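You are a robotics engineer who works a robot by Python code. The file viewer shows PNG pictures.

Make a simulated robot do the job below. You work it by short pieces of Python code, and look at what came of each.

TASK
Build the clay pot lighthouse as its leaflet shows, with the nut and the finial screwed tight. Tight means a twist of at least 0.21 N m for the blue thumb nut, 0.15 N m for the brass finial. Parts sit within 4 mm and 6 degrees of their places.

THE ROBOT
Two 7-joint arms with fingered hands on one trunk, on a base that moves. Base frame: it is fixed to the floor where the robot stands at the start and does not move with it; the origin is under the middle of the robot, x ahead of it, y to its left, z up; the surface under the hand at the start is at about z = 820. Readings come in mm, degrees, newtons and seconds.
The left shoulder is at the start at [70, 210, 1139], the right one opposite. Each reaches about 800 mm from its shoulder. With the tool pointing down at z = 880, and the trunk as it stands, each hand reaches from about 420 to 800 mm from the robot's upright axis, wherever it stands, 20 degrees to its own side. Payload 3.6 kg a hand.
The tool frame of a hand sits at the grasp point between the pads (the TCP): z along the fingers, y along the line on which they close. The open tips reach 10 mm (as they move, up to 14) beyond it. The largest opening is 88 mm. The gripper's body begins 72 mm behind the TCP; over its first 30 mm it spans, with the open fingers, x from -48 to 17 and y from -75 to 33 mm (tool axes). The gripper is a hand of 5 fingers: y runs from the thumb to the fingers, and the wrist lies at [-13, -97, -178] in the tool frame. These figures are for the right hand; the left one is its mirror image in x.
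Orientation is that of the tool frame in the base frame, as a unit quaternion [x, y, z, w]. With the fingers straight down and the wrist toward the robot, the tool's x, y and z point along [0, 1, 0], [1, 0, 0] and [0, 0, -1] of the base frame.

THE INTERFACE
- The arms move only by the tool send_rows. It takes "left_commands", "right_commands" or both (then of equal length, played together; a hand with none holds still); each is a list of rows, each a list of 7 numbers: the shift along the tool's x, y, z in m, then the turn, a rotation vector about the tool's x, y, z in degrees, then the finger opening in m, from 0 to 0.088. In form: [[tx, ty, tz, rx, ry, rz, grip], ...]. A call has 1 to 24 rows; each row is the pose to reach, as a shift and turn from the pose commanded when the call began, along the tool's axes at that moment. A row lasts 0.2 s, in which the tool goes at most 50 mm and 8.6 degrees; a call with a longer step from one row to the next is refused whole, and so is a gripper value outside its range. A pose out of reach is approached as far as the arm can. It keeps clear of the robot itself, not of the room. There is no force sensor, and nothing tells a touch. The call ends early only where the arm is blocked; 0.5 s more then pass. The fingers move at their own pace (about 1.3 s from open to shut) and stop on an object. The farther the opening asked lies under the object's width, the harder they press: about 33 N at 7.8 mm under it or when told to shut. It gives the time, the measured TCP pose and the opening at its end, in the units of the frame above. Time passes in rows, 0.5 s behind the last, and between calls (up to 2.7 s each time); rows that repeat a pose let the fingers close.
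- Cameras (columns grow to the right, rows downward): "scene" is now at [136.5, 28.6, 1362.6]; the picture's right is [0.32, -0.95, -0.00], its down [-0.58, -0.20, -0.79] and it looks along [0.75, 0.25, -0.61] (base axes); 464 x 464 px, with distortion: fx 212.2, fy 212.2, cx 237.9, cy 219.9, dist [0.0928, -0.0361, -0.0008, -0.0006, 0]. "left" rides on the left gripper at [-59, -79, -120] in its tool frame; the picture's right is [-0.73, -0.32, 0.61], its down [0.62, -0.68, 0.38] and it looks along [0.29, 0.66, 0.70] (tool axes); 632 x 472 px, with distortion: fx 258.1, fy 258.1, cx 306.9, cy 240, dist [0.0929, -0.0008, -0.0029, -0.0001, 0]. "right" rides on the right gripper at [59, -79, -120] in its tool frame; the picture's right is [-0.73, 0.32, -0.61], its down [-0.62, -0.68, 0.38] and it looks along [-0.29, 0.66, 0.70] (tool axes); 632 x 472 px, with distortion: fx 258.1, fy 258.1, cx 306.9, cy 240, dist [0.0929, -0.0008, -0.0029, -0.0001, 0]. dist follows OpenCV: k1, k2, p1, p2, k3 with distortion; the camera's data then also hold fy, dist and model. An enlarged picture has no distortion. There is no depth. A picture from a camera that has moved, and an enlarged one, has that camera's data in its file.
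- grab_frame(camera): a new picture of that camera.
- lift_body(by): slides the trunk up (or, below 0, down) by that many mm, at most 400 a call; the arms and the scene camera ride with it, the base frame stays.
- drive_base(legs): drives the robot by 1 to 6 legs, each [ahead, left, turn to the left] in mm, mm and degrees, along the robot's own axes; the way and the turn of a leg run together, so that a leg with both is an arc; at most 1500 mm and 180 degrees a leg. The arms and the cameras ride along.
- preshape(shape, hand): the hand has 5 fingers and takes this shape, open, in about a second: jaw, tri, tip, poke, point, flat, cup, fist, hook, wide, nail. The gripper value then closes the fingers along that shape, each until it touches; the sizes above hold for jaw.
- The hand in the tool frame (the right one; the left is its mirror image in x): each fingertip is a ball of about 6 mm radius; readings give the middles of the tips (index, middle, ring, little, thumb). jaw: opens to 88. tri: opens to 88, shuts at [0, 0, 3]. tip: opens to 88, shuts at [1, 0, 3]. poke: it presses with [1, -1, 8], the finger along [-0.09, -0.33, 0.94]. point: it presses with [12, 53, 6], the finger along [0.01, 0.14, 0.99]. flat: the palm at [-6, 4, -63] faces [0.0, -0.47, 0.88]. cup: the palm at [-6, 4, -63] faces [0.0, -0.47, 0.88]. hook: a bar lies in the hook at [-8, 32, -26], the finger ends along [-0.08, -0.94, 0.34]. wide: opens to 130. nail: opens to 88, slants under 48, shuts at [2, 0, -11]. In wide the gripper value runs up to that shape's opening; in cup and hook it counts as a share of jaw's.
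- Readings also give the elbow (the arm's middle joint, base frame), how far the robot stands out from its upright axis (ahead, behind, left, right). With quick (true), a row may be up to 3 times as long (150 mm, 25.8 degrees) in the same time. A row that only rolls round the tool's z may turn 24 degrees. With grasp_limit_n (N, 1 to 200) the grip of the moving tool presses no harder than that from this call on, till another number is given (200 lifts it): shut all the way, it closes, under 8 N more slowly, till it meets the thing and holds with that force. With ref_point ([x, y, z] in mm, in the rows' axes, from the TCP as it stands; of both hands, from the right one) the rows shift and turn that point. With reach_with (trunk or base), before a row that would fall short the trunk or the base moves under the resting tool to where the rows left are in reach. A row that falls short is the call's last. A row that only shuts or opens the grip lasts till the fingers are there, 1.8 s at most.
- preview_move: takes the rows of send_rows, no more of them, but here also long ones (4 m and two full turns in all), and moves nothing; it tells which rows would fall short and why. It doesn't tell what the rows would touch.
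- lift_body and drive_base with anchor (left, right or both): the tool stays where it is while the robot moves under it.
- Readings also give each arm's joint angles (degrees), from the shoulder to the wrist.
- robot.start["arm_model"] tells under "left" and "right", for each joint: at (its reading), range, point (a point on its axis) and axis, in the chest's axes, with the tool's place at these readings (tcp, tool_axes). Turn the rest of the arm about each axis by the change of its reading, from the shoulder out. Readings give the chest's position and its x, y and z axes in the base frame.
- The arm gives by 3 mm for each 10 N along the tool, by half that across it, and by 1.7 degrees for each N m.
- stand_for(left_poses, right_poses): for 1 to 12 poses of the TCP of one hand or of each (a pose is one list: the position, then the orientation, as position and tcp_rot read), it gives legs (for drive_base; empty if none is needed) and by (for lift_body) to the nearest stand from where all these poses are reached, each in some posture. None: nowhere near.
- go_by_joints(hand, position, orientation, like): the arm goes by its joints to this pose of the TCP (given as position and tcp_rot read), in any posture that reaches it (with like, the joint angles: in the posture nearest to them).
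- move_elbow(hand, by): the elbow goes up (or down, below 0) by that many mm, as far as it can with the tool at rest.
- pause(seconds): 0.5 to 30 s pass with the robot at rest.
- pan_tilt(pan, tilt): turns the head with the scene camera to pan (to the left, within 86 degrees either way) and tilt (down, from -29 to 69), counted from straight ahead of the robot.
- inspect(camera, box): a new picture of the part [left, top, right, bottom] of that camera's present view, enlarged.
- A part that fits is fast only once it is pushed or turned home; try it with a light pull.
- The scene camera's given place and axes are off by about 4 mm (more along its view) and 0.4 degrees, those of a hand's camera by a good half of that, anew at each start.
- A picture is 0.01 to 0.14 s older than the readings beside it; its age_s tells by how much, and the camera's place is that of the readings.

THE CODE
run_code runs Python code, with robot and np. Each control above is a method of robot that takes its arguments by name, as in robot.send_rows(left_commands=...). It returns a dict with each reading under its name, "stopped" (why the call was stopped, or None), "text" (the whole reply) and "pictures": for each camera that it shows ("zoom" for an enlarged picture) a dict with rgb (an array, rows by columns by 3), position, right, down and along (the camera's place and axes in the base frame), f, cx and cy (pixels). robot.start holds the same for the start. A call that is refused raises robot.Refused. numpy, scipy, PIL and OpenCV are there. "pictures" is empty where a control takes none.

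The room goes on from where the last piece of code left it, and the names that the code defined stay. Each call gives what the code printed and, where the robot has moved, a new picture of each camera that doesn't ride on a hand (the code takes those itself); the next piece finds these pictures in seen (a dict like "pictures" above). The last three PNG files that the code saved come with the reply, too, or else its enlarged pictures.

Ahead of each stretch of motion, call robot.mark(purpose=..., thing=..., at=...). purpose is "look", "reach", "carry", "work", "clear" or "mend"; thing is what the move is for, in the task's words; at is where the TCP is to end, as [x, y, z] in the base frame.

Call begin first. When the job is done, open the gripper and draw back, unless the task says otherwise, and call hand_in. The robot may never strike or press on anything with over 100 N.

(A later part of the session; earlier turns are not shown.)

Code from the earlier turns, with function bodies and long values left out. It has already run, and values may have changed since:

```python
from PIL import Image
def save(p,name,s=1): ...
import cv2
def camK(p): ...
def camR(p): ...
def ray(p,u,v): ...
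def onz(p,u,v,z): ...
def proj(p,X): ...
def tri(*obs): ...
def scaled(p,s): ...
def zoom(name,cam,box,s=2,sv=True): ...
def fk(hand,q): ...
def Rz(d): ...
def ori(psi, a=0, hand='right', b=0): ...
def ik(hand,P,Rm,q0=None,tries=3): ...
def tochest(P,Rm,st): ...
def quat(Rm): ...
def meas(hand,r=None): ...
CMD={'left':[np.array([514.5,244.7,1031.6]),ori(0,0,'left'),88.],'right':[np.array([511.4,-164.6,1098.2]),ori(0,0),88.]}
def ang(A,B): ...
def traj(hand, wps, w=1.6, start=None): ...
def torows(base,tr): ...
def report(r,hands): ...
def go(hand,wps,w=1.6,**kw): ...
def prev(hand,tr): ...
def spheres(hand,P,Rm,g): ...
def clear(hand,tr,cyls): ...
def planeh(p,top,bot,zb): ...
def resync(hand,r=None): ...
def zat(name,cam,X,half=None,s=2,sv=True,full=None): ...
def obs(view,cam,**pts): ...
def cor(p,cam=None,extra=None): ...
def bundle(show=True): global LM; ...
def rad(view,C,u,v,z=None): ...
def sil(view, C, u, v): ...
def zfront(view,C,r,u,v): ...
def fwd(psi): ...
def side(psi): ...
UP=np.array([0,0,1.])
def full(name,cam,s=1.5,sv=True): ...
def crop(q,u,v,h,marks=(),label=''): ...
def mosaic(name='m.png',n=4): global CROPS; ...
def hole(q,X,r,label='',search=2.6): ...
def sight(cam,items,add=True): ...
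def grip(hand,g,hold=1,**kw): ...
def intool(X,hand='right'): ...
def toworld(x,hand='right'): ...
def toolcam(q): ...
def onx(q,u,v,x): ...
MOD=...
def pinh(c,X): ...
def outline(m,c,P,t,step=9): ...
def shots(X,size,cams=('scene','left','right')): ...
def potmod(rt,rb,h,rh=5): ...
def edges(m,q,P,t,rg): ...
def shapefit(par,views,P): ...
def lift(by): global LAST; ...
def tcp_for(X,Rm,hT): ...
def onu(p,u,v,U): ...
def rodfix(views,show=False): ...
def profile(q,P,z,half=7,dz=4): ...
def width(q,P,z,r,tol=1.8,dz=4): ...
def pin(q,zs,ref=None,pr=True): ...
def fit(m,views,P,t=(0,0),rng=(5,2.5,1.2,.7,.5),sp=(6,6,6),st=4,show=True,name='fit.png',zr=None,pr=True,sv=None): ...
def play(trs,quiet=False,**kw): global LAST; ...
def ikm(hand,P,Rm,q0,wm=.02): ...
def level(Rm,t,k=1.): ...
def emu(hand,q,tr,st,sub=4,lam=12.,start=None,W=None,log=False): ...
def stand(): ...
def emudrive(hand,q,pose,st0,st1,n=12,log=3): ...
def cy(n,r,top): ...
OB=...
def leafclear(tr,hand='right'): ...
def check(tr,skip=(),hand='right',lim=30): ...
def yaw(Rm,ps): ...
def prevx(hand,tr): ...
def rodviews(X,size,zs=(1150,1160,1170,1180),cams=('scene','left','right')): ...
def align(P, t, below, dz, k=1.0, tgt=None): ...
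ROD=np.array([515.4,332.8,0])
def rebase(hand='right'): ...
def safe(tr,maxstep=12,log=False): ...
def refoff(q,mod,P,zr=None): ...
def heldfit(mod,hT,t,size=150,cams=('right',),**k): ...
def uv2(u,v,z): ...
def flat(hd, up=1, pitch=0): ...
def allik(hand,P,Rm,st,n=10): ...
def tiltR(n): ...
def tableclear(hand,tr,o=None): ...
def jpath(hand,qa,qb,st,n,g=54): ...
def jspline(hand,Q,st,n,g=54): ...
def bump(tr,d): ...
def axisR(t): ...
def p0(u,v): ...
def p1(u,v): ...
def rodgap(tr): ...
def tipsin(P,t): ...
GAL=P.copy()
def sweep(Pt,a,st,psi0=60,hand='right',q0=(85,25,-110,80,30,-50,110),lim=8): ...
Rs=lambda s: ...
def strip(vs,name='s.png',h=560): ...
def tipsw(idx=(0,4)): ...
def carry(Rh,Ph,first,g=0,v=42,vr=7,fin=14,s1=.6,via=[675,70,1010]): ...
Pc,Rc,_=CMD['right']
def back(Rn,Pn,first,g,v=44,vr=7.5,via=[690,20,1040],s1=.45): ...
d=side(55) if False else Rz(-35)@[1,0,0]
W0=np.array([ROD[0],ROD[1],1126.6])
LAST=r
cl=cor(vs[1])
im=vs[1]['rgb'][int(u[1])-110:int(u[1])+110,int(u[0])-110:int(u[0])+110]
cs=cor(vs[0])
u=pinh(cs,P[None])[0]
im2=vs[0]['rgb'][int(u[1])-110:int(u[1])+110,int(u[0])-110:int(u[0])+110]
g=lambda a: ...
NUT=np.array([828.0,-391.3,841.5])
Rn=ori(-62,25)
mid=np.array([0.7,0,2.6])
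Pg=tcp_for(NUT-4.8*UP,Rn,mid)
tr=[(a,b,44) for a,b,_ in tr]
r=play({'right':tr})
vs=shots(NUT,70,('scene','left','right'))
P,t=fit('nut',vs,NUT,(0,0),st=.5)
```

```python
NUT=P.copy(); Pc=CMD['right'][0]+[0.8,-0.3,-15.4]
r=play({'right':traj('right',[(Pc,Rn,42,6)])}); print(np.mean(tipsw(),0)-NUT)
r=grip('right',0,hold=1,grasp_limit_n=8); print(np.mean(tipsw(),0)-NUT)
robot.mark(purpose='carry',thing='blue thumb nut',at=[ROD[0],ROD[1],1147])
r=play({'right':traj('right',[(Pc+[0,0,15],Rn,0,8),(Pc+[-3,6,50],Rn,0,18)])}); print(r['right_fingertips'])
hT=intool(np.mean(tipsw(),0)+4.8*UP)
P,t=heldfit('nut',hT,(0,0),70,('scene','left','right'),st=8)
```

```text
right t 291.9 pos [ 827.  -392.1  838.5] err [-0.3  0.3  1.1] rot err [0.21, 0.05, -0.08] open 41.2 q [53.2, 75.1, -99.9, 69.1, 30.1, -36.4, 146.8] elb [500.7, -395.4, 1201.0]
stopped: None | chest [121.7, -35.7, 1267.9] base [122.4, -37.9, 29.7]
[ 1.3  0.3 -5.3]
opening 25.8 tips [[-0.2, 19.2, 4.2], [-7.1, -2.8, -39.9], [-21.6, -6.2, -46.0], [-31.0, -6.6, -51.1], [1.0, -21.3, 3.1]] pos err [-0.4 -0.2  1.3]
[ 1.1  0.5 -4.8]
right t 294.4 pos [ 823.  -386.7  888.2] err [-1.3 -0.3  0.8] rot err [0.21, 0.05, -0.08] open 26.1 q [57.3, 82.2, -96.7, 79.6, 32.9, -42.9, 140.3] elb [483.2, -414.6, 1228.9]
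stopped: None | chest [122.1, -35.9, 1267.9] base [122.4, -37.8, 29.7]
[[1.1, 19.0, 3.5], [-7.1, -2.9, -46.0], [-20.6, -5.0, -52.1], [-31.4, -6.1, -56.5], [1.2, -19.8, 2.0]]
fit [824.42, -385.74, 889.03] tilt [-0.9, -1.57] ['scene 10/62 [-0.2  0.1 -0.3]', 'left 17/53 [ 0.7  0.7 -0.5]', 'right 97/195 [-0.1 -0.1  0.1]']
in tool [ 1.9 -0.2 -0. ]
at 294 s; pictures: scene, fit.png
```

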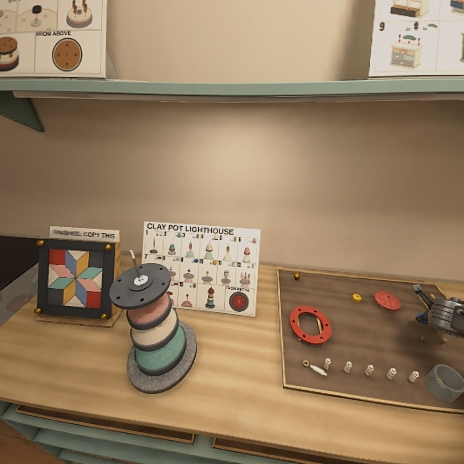

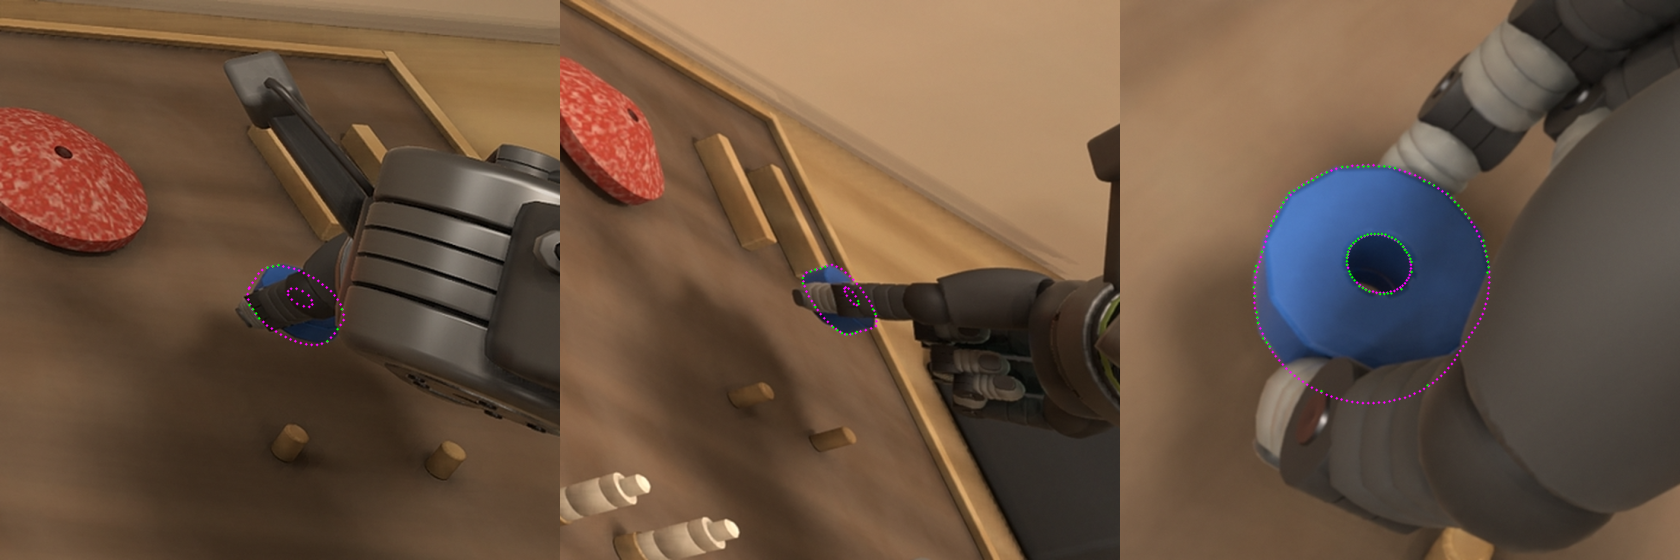

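```python
hT=intool(P); Rh=ori(90,25); Ph=tcp_for([ROD[0],ROD[1],1233],Rh,hT)
Rc=CMD['right'][1]
wp=[([790,-280,945],ori(-30,25),0,40,7),([690,30,1020],ori(35,25),0,42,7.5),([580,235,1195],ori(80,25),0,42,7.5),(Ph+[16,-32,8],Rh,0,28,7),(Ph,Rh,0,14,7)]
tr=traj('right',wp,w=2.2); check(tr,lim=60); safe(tr,14,log=4)
tr2=traj('right',[(tcp_for([ROD[0],ROD[1],1148],Rh,hT),Rh,0,20)]+[(tcp_for([ROD[0],ROD[1],1145],ori(p_,25),hT),ori(p_,25),0,20,8) for p_ in (60,30,0,-30,0,30,60,90,110,90,60,30,0,-30)],start=tr[-1]); check(tr2,lim=60); o=emu('right',LAST['right_joint angles'],tr+tr2,stand(),log=4)
```

```text
near: {'nut': 33, 'peg': 33, 'rod': 10, 'peg2': 55} leaflet/wall (61, 213) floor 46
   [ 58.  83. -97.  81.  32. -43. 140.] err 0 step 2 [ 481. -422. 1230.]
   [ 61.  91. -94.  98.  30. -36. 123.] err 0 step 6 [ 456. -444. 1254.]
   [ 64.  89. -90. 110.  40. -33.  96.] err 0 step 7 [ 462. -439. 1254.]
   [ 71.  77. -88. 112.  62. -35.  63.] err 0 step 8 [ 510. -396. 1237.]
   [ 81.  59. -85. 108.  86. -45.  36.] err 0 step 6 [ 564. -316. 1242.]
   [ 90.  36. -78.  91. 105. -60.  16.] err 0 step 7 [ 593. -190. 1273.]
   [ 95.  15. -75.  71. 112. -70.   6.] err 0 step 4 [ 573.  -83. 1305.]
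   [ 96.   7. -76.  64. 112. -69.   4.] err 0 step 1 [ 555.  -45. 1308.]
   [ 96.   7. -76.  64. 112. -69.   4.] err 0 step 1 [ 555.  -45. 1308.]
emu step 8.4 err 0.0 end [ 96.   7. -76.  64. 112. -69.   4.]
29 rows; every row is in reach
near: {'rod': -5, 'tower3': 18, 'gal': 7, 'boss': 3} leaflet/wall (159, 244) floor 300
   [ 58.  83. -97.  81.  32. -43. 140.] err 0 step 2 [ 481. -422. 1230.]
   [ 61.  91. -94.  98.  30. -36. 123.] err 0 step 6 [ 456. -444. 1254.]
   [ 64.  89. -90. 110.  40. -33.  96.] err 0 step 7 [ 462. -439. 1254.]
   [ 71.  77. -88. 112.  62. -35.  63.] err 0 step 8 [ 510. -396. 1237.]
   [ 81.  59. -85. 108.  86. -45.  36.] err 0 step 6 [ 564. -316. 1242.]
   [ 90.  36. -78.  91. 105. -60.  16.] err 0 step 7 [ 593. -190. 1273.]
   [ 95.  15. -75.  71. 112. -70.   6.] err 0 step 4 [ 573.  -83. 1305.]
   [ 96.   7. -76.  64. 112. -69.   4.] err 0 step 1 [ 555.  -45. 1308.]
   [ 90.   9. -78.  68. 109. -63.   3.] err 0 step 2 [ 562.  -53. 1274.]
   [ 93.  16. -89.  86.  89. -49.  43.] err 0 step 15 [ 575.  -87. 1287.]
   [ 99.  14. -95.  98.  62. -60.  98.] err 0 step 11 [ 569.  -78. 1316.]
   [ 106.    3. -101.   95.   61.  -80.  134.] err 0 step 9 [ 535.  -28. 1351.]
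   [ 123.  -16. -119.   81.   89.  -81.  157.] err 0 step 5 [ 449.   30. 1413.]
   [ 124.   -4. -119.   95.   77.  -63.  142.] err 0 step 5 [ 486.  -16. 1427.]
   [ 121.    7. -120.   98.   73.  -40.  112.] err 0 step 10 [ 526.  -63. 1415.]
   [ 108.   14. -109.   87.  104.  -34.   44.] err 0 step 19 [ 562.  -84. 1354.]
   [ 94.   7. -90.  62. 124. -60. -11.] err 0 step 11 [ 557.  -44. 1288.]
   [ 95.  10. -92.  68. 122. -55.  -3.] err 0 step 11 [ 562.  -56. 1294.]
   [ 112.   13. -113.   90.   99.  -31.   57.] err 0 step 18 [ 555.  -82. 1374.]
   [ 124.    4. -122.   98.   72.  -42.  120.] err 0 step 11 [ 513.  -54. 1427.]
   [ 126.   -8. -121.   93.   81.  -64.  146.] err 0 step 5 [ 471.   -5. 1433.]
   [ 124.  -18. -121.   79.   93.  -81.  158.] err 0 step 2 [ 437.   37. 1415.]
   [ 124.  -18. -121.   79.   93.  -81.  158.] err 0 step 2 [ 437.   37. 1415.]
at 294 s; pictures: scene
```

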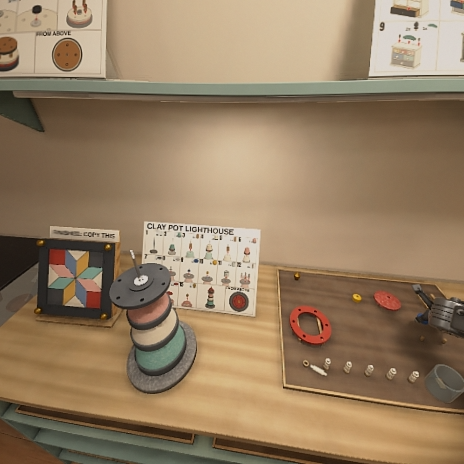

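```python
r=play({'right':tr}); print(r['right_fingertips'])
MOD['nut']=dict(pieces=[[(14.8,0),(14.8,-10)],[(9.5,-10),(9.5,-13)]],circ=[(4.2,0)])
vs=rodviews(toworld(hT),70,zs=(1160,1170,1180)); 
P,t=fit('nut',vs,toworld(hT),(0,0),st=8,rng=(5,2.5,1.2,.7,.5)); print(intool(P),P-[ROD[0],ROD[1],1233])
```

```text
right t 301.7 pos [ 517.6  332.3 1232.9] err [ 0.5 -0.7  0.7] rot err [-0.22, 0.18, 0.05] open 24.6 q [96.6, 7.5, -75.5, 63.6, 112.7, -69.6, 4.3] elb [556.2, -44.6, 1304.6]
stopped: None | chest [121.8, -34.5, 1262.7] base [122.4, -37.8, 29.7]
[[0.3, 16.8, 3.8], [-7.1, -2.9, -46.0], [-20.6, -5.0, -52.1], [-31.4, -6.1, -56.5], [0.4, -20.9, 1.9]]
pin scene -0.23 n 3 spread 0.03
pin left 0.1 n 3 spread 0.03
pin right 1.7 n 1 spread 0.0
fit [516.2, 333.31, 1234.65] tilt [-0.98, 0.86] ['scene 53/83 [-0.6  0.6  0.1]', 'left 80/120 [-0.2 -0.8 -0.2]', 'right 96/195 [0.4 0.1 0. ]']
[ 2.  1. -1.] [0.8 0.5 1.6]
at 302 s; pictures: scene, fit.png
```

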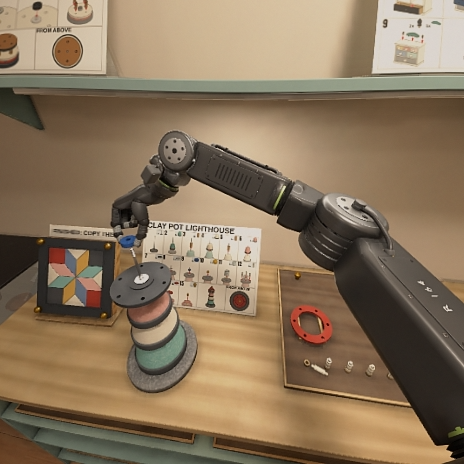

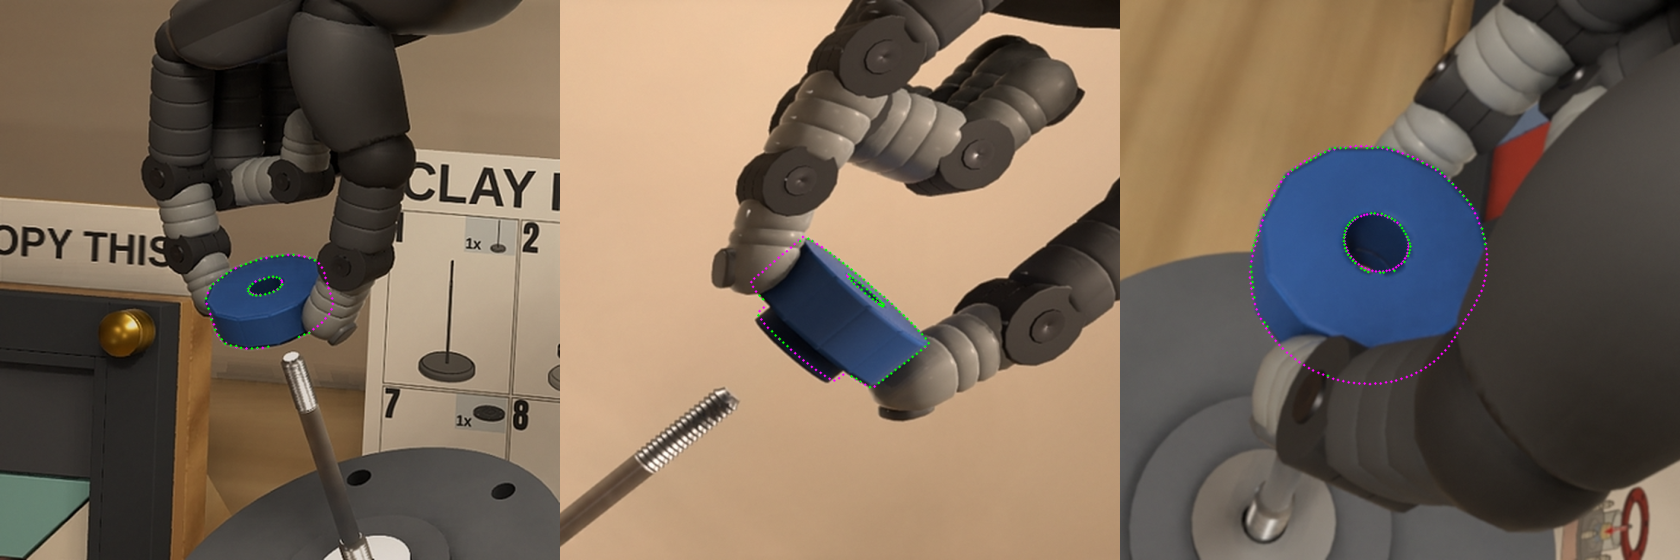

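```python
MOD['nut']=dict(pieces=[[(14.8,0),(14.8,-10)],[(9,-10),(9,-14)]],circ=[(4.2,0)])
hT=intool(P); P1,R1=align(P,t,12,6); z0=P[2]-6
tr=traj('right',[(P1,R1,0,5),(P1+(1214-z0)*UP,R1,0,5),(P1+(1158-z0)*UP,R1,0,14)]); safe(tr); r=play({'right':tr}); print(r['right_fingertips'])
vs=rodviews(toworld(hT),70,zs=(1172,1178,1184)); 
P,t=fit('nut',vs,toworld(hT),(0,0),st=8,rng=(3,2,1.2,.7,.5)); print(intool(P),P-[ROD[0],ROD[1],0])
```

```text
emu step 1.4 err 0.0 end [ 89.  11. -79.  71. 108. -61.   3.]
10 rows; every row is in reach
right t 304.2 pos [ 515.4  333.1 1155.5] err [-0.9  0.6 -0. ] rot err [-0.26, 0.24, 0.08] open 24.6 q [88.9, 10.5, -79.0, 70.4, 107.8, -61.6, 3.5] elb [565.6, -56.4, 1262.6]
stopped: None | chest [121.2, -33.4, 1264.1] base [122.4, -37.8, 29.7]
[[0.3, 16.8, 3.8], [-7.1, -2.9, -46.0], [-20.6, -5.0, -52.1], [-31.4, -6.1, -56.5], [0.4, -20.9, 1.9]]
pin scene 0.35 n 3 spread 0.25
pin left 0.45 n 3 spread 0.08
pin right -0.18 n 3 spread 0.05
fit [513.86, 333.08, 1157.87] tilt [0.07, 0.46] ['scene 36/82 [ 0.4 -0.2  0.1]', 'left 64/105 [-0.1 -0.4 -0.4]', 'right 78/198 [-0.1  0.2  0.2]']
[ 2.4  0.  -1.5] [  -1.5    0.3 1157.9]
at 304 s; pictures: scene, fit.png
```

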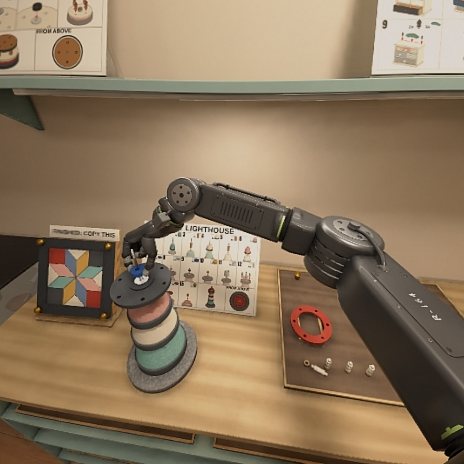

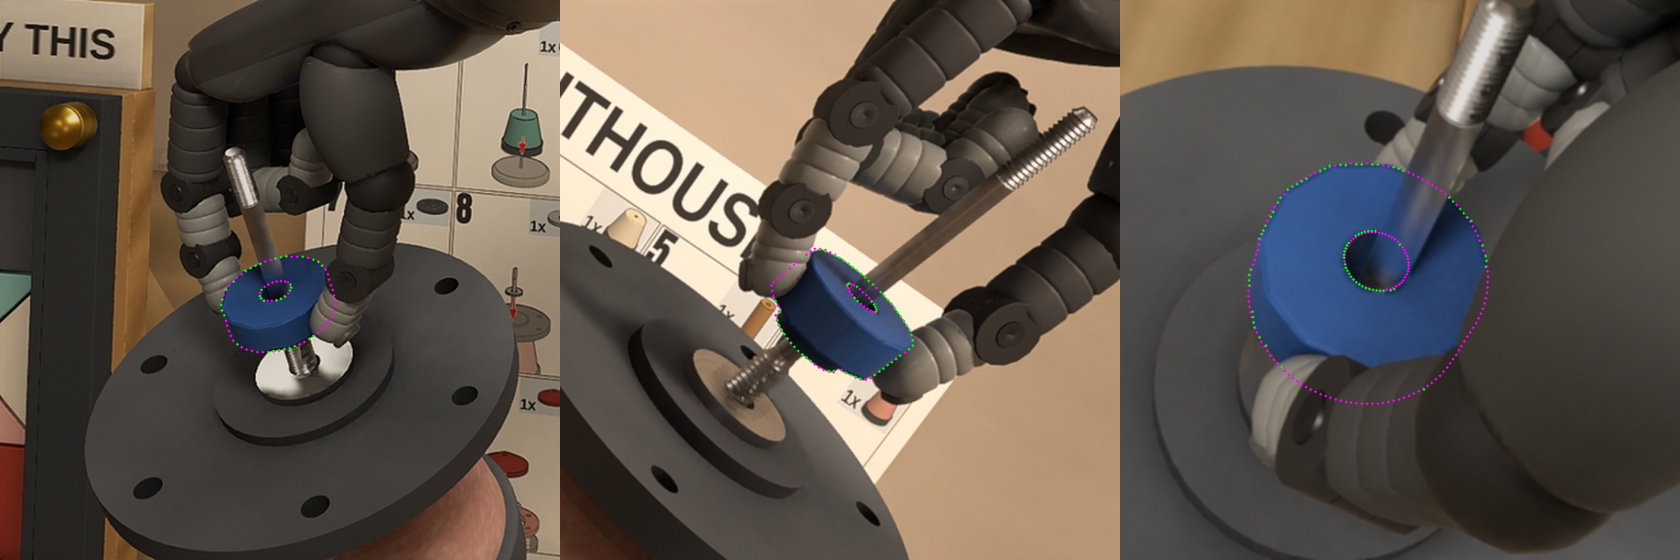

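```python
hT=intool(P); P1=CMD['right'][0]+[1.3,-0.2,0]; R1=CMD['right'][1]; z0=P[2]
tr=traj('right',[(P1-2*UP,R1,0,2.5),(P1+(1147.5-z0)*UP,R1,0,2.5)]); safe(tr); r=play({'right':tr}); print(r['right_fingertips'])
def nutfit(cams=('scene','left','right'),P0=None,**k):
    P0=toworld(hT) if P0 is None else P0
    vs=rodviews(P0,60,zs=(1162,1172,1182),cams=cams); 
    P,t=fit('nut',vs,P0,(0,0),st=8,rng=(3,2,1.2,.7,.5),**k); print(intool(P),P-[ROD[0],ROD[1],0]); return P,t,vs
P,t,vs=nutfit()
```

```text
emu step 0.2 err 0.0 end [ 88.  11. -79.  70. 107. -61.   3.]
6 rows; every row is in reach
right t 305.7 pos [ 517.8  332.7 1144.4] err [ 0.2  0.4 -0.8] rot err [-0.26, 0.35, 0.08] open 24.6 q [87.8, 10.6, -79.2, 70.3, 107.3, -61.0, 2.8] elb [565.8, -58.5, 1258.2]
stopped: None | chest [121.1, -33.4, 1264.1] base [122.4, -37.8, 29.7]
[[0.3, 16.8, 3.8], [-7.1, -2.9, -46.0], [-20.6, -5.0, -52.1], [-31.4, -6.1, -56.5], [0.4, -20.9, 1.9]]
pin scene 0.2 n 1 spread 0.0
pin left 0.4 n 2 spread 0.05
pin right 0.35 n 2 spread 0.05
fit [515.92, 331.69, 1147.41] tilt [0.36, 1.05] ['scene 39/82 [0.1 0.6 0.4]', 'left 62/103 [ 0.2  0.4 -0.2]', 'right 88/232 [-0.2 -0.4 -0.1]']
[ 3. -1. -2.] [   0.5   -1.1 1147.4]
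at 306 s; pictures: scene, fit.png
```

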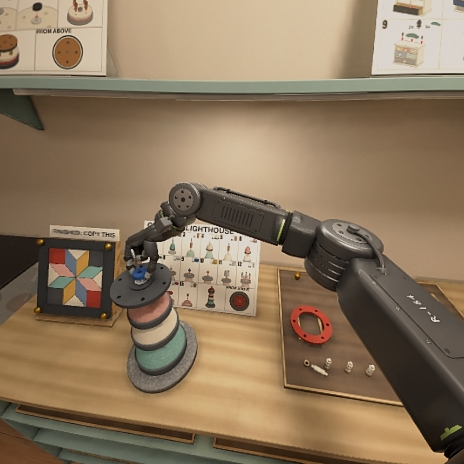

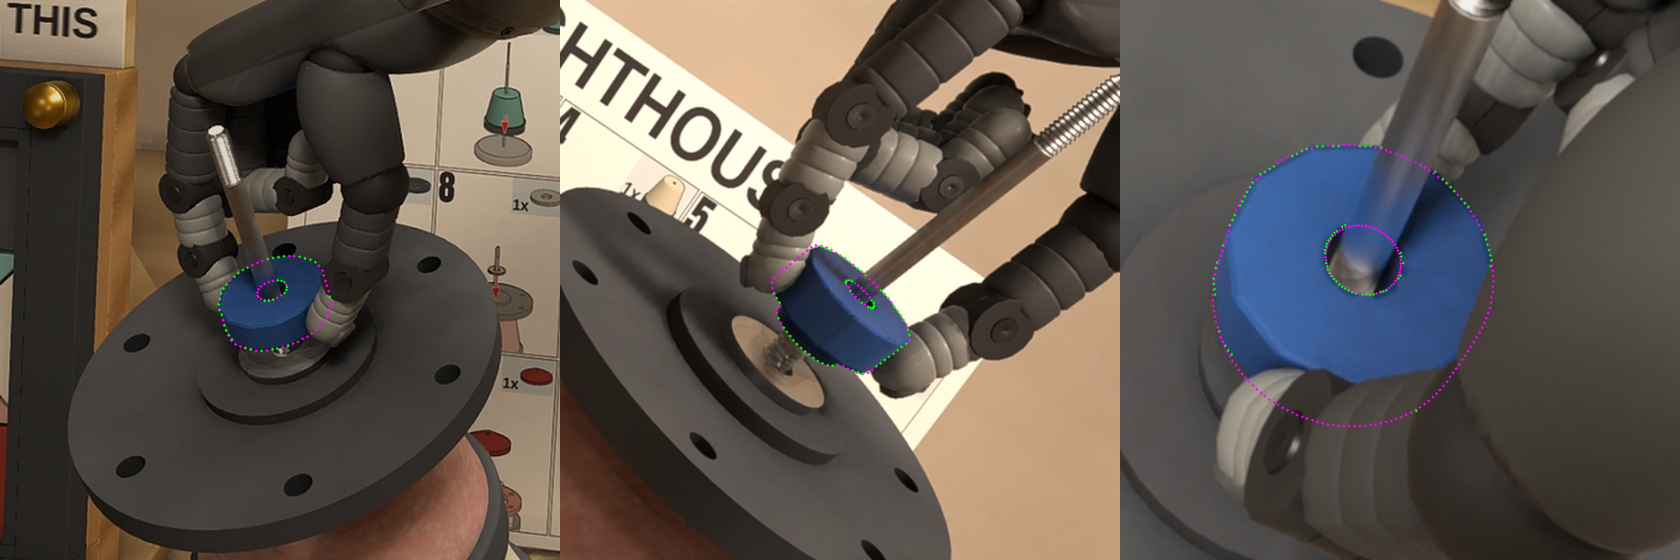

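```python
hT=intool(P); P1=CMD['right'][0]+[-0.4,0.9,0]
tr=traj('right',[(P1-3.5*UP,R1,0,1.5)]); r=play({'right':tr}); print(r['right_fingertips'])
P,t,vs=nutfit()
```

```text
right t 306.9 pos [ 516.9  333.3 1143.5] err [-0.3  0.1  1.8] rot err [-0.26, 0.35, 0.08] open 24.9 q [87.5, 10.4, -79.2, 70.1, 107.1, -60.8, 2.6] elb [563.6, -54.9, 1259.4]
stopped: None | chest [121.1, -33.7, 1264.1] base [122.4, -37.9, 29.7]
[[0.3, 16.8, 3.8], [-7.1, -2.9, -46.0], [-20.6, -5.0, -52.1], [-31.4, -6.1, -56.5], [0.4, -20.9, 1.9]]
pin scene 0.21 n 2 spread 0.12
pin left 0.45 n 3 spread 0.1
pin right 0.02 n 2 spread 0.05
fit [515.44, 333.26, 1144.85] tilt [0.4, 0.8] ['scene 38/81 [ 0.3 -0.2 -0.2]', 'left 52/104 [-0.2 -0.4 -0.7]', 'right 87/226 [-0.   0.3  0.3]']
[ 1.9 -0.  -0.6] [   0.     0.5 1144.8]
at 307 s; pictures: scene, fit.png
```

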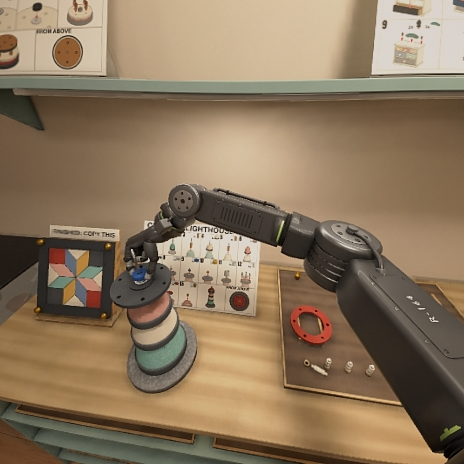

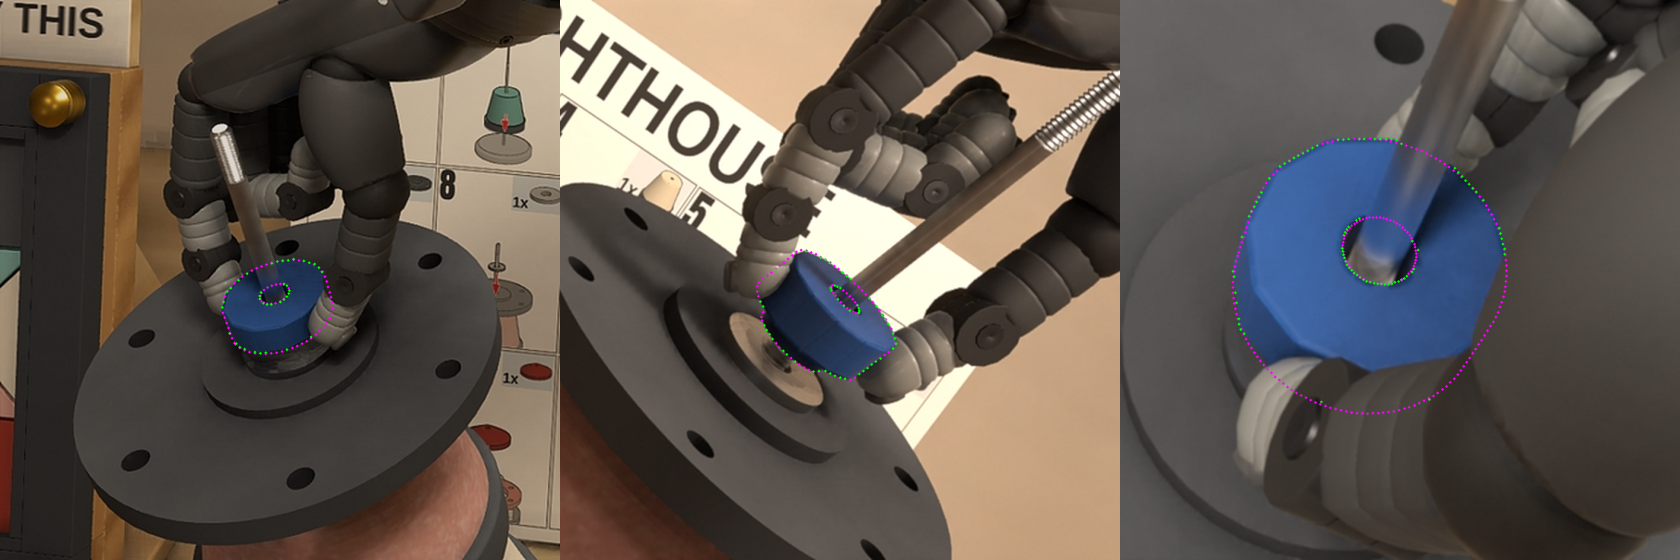

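```python
def nutz(z=1143,show=True):
    X_=np.array([ROD[0],ROD[1],1135.]); vs=shots(X_,130,('scene','left')); out=[]
    g,tg=fit('gal',vs,GAL,(0,0,41),rng=(3,1.5,.7,.5),st=3,show=False,pr=False)
    for q in vs:
        a,_=fit('gal',[q],g,tg,rng=(2,1,.5,.5),sp=(3,3,.01),st=.05,show=False,pr=False,sv=[[.01]*3]) if q['cam']=='scene' else (None,None)
    n,tn=fit('nut',vs,[g[0],g[1],z],(0,0),rng=(3,1.5,.7,.5),st=3,show=show,pr=False)
    print('gal',g.round(2).tolist(),tg.round(1).tolist(),'nut-gal',(n-g).round(2).tolist(),'tilt',tn.round(1).tolist()); return n-g
d0=nutz(1145,False)
def about(P,R,Ax,deg,dz=0):
    Q=Rz(deg); A=np.array([Ax[0],Ax[1],0]); return A+Q@(P-A)+dz*UP,Q@R
def ease(n,k=1.5):
    v=np.minimum(1,np.minimum(np.arange(n)+.7,np.arange(n)[::-1]+.7)/k); return np.cumsum(v)/v.sum()
Pc,Rc,_=CMD['right']; Ax=Pc+Rc@np.array([2.3,-0.2,-1.2]); print('axis cmd',Ax)
robot.mark(purpose='work',thing='blue thumb nut',at=Pc.tolist())
tr=[(*about(Pc,Rc,ROD,-100*s,-1.0*s),0) for s in ease(14)]; safe(tr,20); r=play({'right':tr}); print(r['right_fingertips'])
d1=nutz(1144)
```

```text
gal [515.73, 332.52, 1122.7] [-0.1, 0.1, 40.8] nut-gal [0.23, 0.72, 21.47] tilt [0.2, 0.9]
axis cmd [ 515.6  333.  1143.7]
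emu step 15.0 err 0.0 end [ 115.   -5. -110.   90.   73.  -81.  145.]
14 rows; every row is in reach
right t 310.1 pos [ 514.9  331.5 1140.4] err [-0.6  0.6 -0.3] rot err [0.26, -0.2, 0.29] open 24.2 q [115.4, -4.7, -109.6, 91.0, 72.0, -80.9, 146.0] elb [500.3, -0.8, 1385.4]
stopped: None | chest [121.2, -33.7, 1264.6] base [122.4, -37.8, 29.7]
[[0.7, 18.2, 3.7], [-7.1, -1.8, -49.2], [-20.5, -4.2, -54.2], [-31.0, -5.0, -58.8], [0.5, -19.2, 1.7]]
gal [515.45, 333.46, 1122.5] [0.0, 0.1, 40.8] nut-gal [0.5, 0.74, 21.07] tilt [0.5, 0.5]
at 310 s; pictures: scene, fit.png
```

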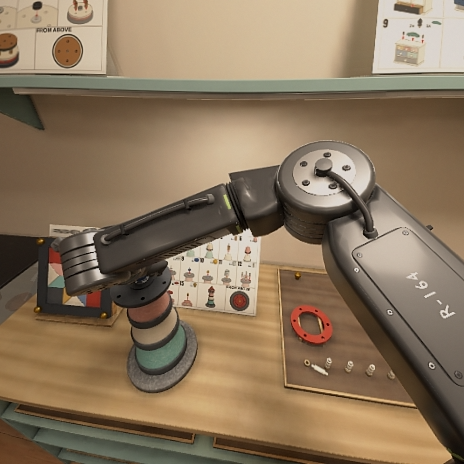

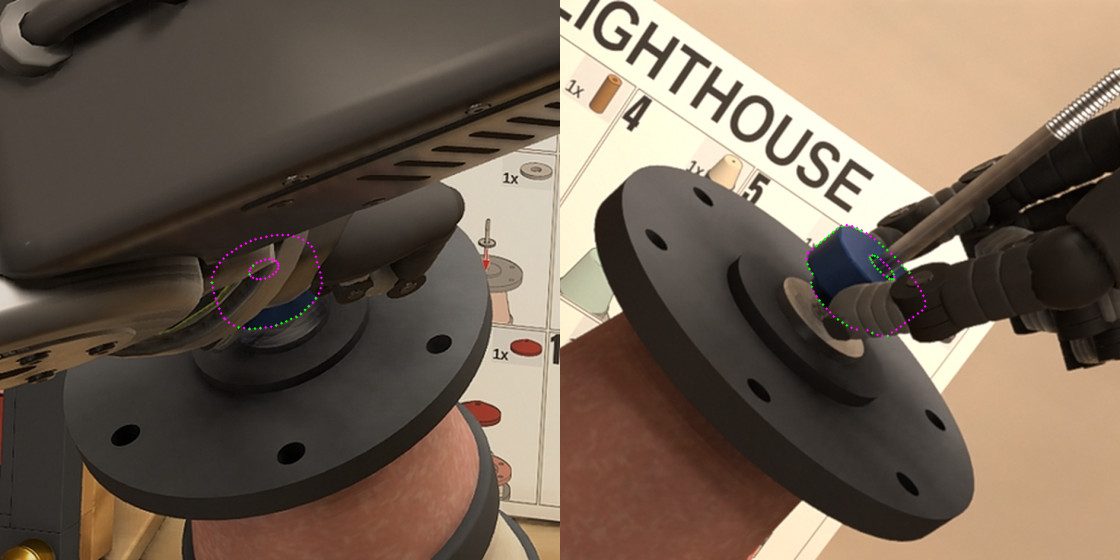

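```python
SCR=dict(psi=-10.,z=CMD['right'][0][2]+0.8)
Pb,Rb=about(*CMD['right'][:2],ROD,10)   # pose at psi=0
def spose(psi,z):
    P_,R_=about(Pb,Rb,ROD,psi); P_[2]=z; return P_,R_
def swing(to,dz=0,g=40,pre=1,chk=False):
    p0,z0=SCR['psi'],CMD['right'][0][2]; n=int(np.ceil(abs(to-p0)/8.5+.8)); z1=SCR['z']+dz
    tr=[(*CMD['right'][:2],g)]*pre+[(*spose(p0+(to-p0)*s,z0+(z1-z0)*s),g) for s in ease(n)]
    if chk: safe(tr,22)
    SCR['psi']=to; SCR['z']=z1; return tr
r=play({'right':swing(111,0,40,chk=True)}); d=nutz(1144,False)
r=play({'right':swing(-9,-.42,0,chk=True)},grasp_limit_n=8); print(r['right_fingertips'][0],r['right_fingertips'][4])
r=play({'right':swing(111,0,40)}); d=nutz(1143.5)
```

```text
emu step 18.6 err 0.0 end [ 91.   1. -83.  49. 125. -75. -29.]
17 rows; every row is in reach
right t 314.9 pos [ 516.4  334.4 1142.2] err [-0.6  0.6  0.7] rot err [-0.12, 0.08, 0.13] open 39.6 q [90.5, 0.1, -82.2, 47.6, 124.5, -75.6, -29.0] elb [539.2, -8.9, 1272.5]
stopped: None | chest [121.1, -33.5, 1262.9] base [122.4, -37.9, 29.7]
gal [515.21, 332.39, 1123.33] [-0.0, 0.1, 40.8] nut-gal [0.88, 0.61, 20.82] tilt [0.0, 0.8]
emu step 19.6 err 0.0 end [ 117.   -5. -111.   91.   73.  -79.  145.]
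16 rows; every row is in reach
right t 319.5 pos [ 516.2  331.3 1142.1] err [0.7 0.4 1.1] rot err [0.02, 0.19, 0.28] open 24.3 q [114.7, -4.2, -109.0, 91.1, 71.4, -80.8, 144.9] elb [505.0, -0.6, 1380.8]
stopped: None | chest [121.2, -34.9, 1264.8] base [122.4, -37.9, 29.7]
[0.8, 17.9, 3.2] [0.9, -18.8, 2.5]
right t 324.1 pos [ 516.   333.5 1140.7] err [-1.  -0.3 -0.3] rot err [0.08, 0.37, 0.21] open 40.5 q [90.3, 0.4, -82.0, 48.2, 124.5, -75.4, -28.9] elb [541.4, -9.7, 1266.9]
stopped: None | chest [121.4, -33.8, 1262.7] base [122.4, -37.8, 29.7]
gal [515.37, 332.74, 1123.15] [-0.0, 0.1, 40.8] nut-gal [0.77, 0.45, 20.59] tilt [-0.0, 0.8]
at 324 s; pictures: scene, fit.png
```

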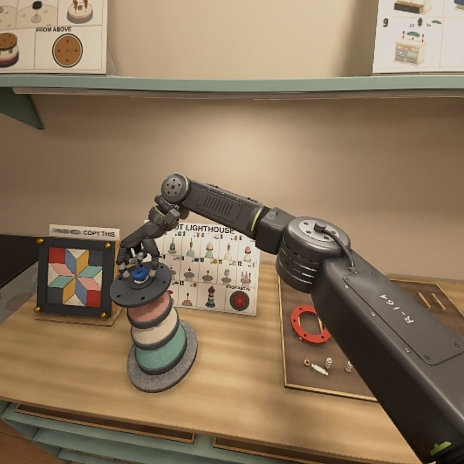

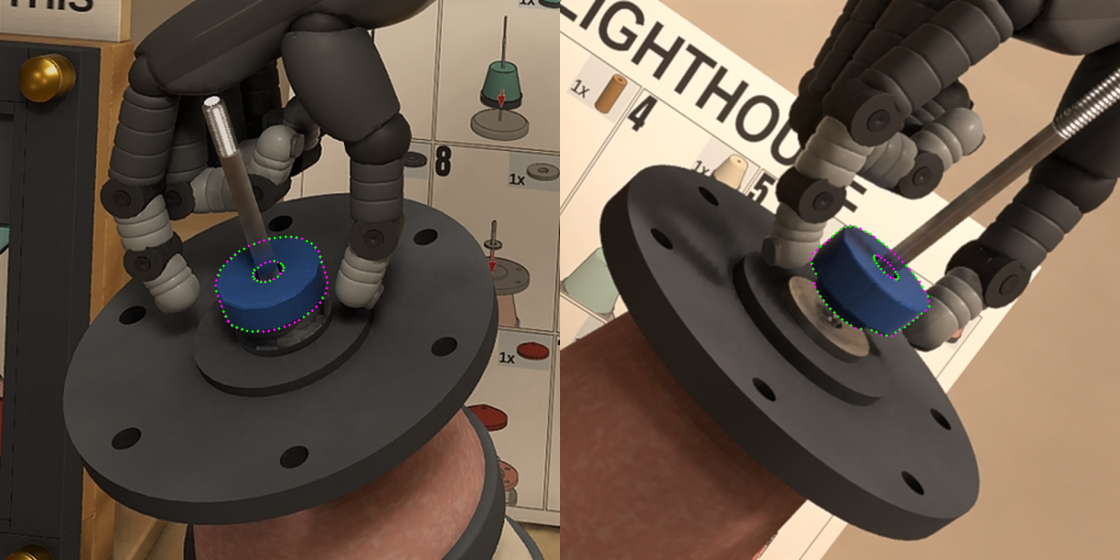

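```python
def cycle(dz=-.42,lim=8,show=False):
    r=play({'right':swing(-9,dz,0)},quiet=True,grasp_limit_n=lim); print('end tips',r['right_fingertips'][0],r['right_fingertips'][4],'open',r['right_opening'],'err',meas('right')[0]-CMD['right'][0])
    r=play({'right':swing(111,0,40)},quiet=True); return nutz(GAL[2]+d[2]-1,show)
for k in range(3): d=cycle(show=k==2)
```

```text
end tips [0.0, 18.1, 3.0] [0.0, -19.3, 1.3] open 26.2 err [-0.5  0.8 -0.3]
gal [515.15, 332.46, 1123.33] [-0.0, 0.1, 40.8] nut-gal [0.93, 0.66, 19.97] tilt [-0.1, 1.0]
end tips [-0.1, 17.4, 3.1] [-0.3, -18.4, 2.8] open 22.8 err [0.2 1.3 1.1]
gal [515.33, 332.65, 1123.13] [-0.0, 0.1, 40.7] nut-gal [0.77, 0.46, 19.79] tilt [-0.1, 1.0]
end tips [0.2, 16.6, 3.4] [-0.6, -19.4, 2.1] open 22.2 err [ 1.3  0.1 -0.7]
gal [515.29, 332.99, 1123.06] [-0.1, 0.1, 40.8] nut-gal [0.82, 0.48, 19.31] tilt [0.1, 0.8]
at 353 s; pictures: scene, fit.png
```

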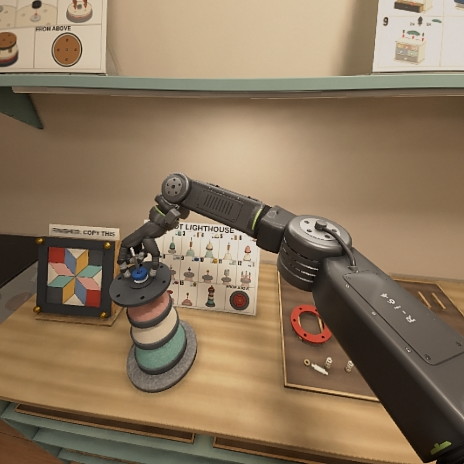

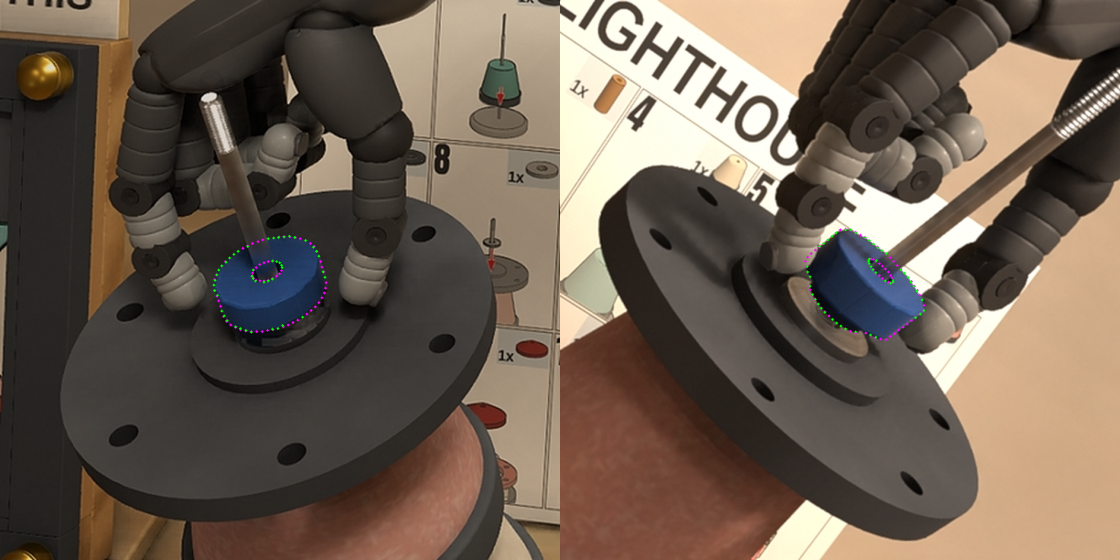

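```python
def twist(r): 
    f=r['right_fingertips']; return f[0][0]-f[4][0]
for k in range(5):
    r=play({'right':swing(-9,-.35,0)},quiet=True,grasp_limit_n=8); print('end tips',r['right_fingertips'][0],r['right_fingertips'][4],'open',r['right_opening'],'twist %.1f'%twist(r))
    if abs(twist(r))>2.5: d=nutz(GAL[2]+d[2]-1); break
    r=play({'right':swing(111,0,40)},quiet=True); d=nutz(GAL[2]+d[2]-1)
```

```text
end tips [-0.1, 16.8, 3.4] [1.3, -20.2, 2.0] open 23.8 twist -1.4
gal [515.08, 332.74, 1123.17] [-0.0, 0.1, 40.7] nut-gal [0.88, 0.56, 18.71] tilt [0.1, 0.6]
end tips [0.6, 18.7, 3.8] [1.3, -19.9, 2.6] open 23.8 twist -0.7
gal [514.99, 332.92, 1123.19] [-0.1, 0.1, 40.7] nut-gal [0.92, 0.63, 18.27] tilt [0.0, 0.8]
end tips [0.3, 17.9, 2.3] [1.3, -19.0, 2.0] open 26.8 twist -1.0
gal [515.2, 332.38, 1123.3] [-0.0, 0.1, 40.7] nut-gal [0.84, 0.6, 17.92] tilt [0.0, 0.8]
end tips [-0.5, 17.0, 3.8] [-0.1, -19.2, 1.9] open 22.3 twist -0.4
gal [515.31, 332.8, 1123.09] [-0.1, 0.1, 40.7] nut-gal [0.87, 0.45, 17.56] tilt [-0.0, 0.8]
end tips [0.5, 17.5, 3.1] [1.4, -19.1, 2.0] open 25.2 twist -0.9
gal [514.96, 332.67, 1123.31] [-0.1, 0.1, 40.7] nut-gal [0.95, 0.57, 17.01] tilt [-0.0, 0.7]
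at 399 s; pictures: scene, fit.png
```

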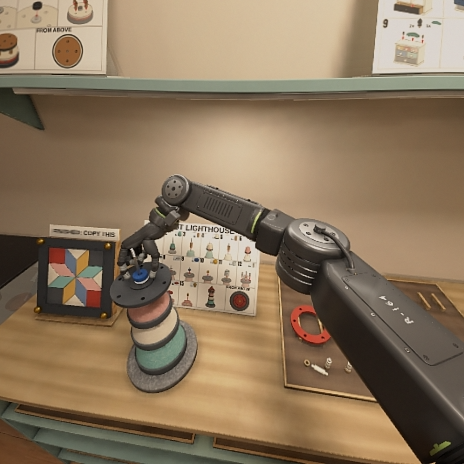

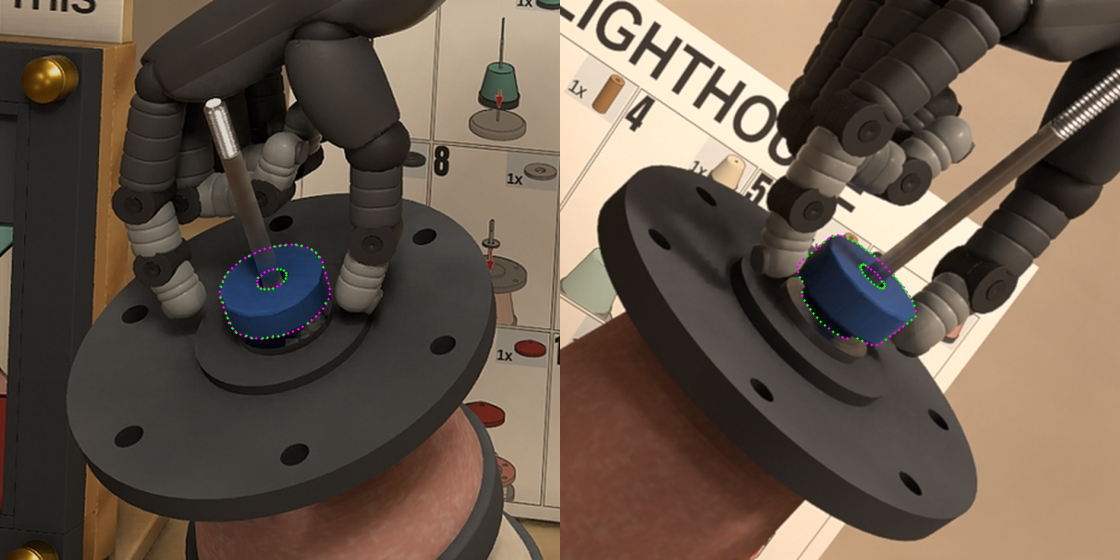

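```python
for k in range(2):
    r=play({'right':swing(-9,-.35,0)},quiet=True,grasp_limit_n=8); print('end tips',r['right_fingertips'][0],r['right_fingertips'][4],'open',r['right_opening'],'twist %.1f'%twist(r))
    if abs(twist(r))>2.2 or k==1: d=nutz(GAL[2]+d[2]-1); strip(shots(ROD+1135*UP,50,('right','left')),h=700); break
    r=play({'right':swing(111,0,40)},quiet=True); d=nutz(GAL[2]+d[2]-1)
```

```text
end tips [0.3, 17.2, 3.7] [0.3, -19.5, 2.1] open 24.8 twist 0.0
gal [515.19, 332.55, 1123.2] [-0.0, 0.1, 40.7] nut-gal [1.01, 0.62, 16.55] tilt [0.1, 0.6]
end tips [0.0, 18.6, 4.3] [-0.1, -19.1, 2.1] open 22.7 twist 0.1
gal [514.97, 332.99, 1122.92] [-0.1, 0.1, 40.7] nut-gal [-0.69, -0.09, 16.29] tilt [0.7, -0.3]
at 413 s; pictures: scene, fit.png, s.png
```

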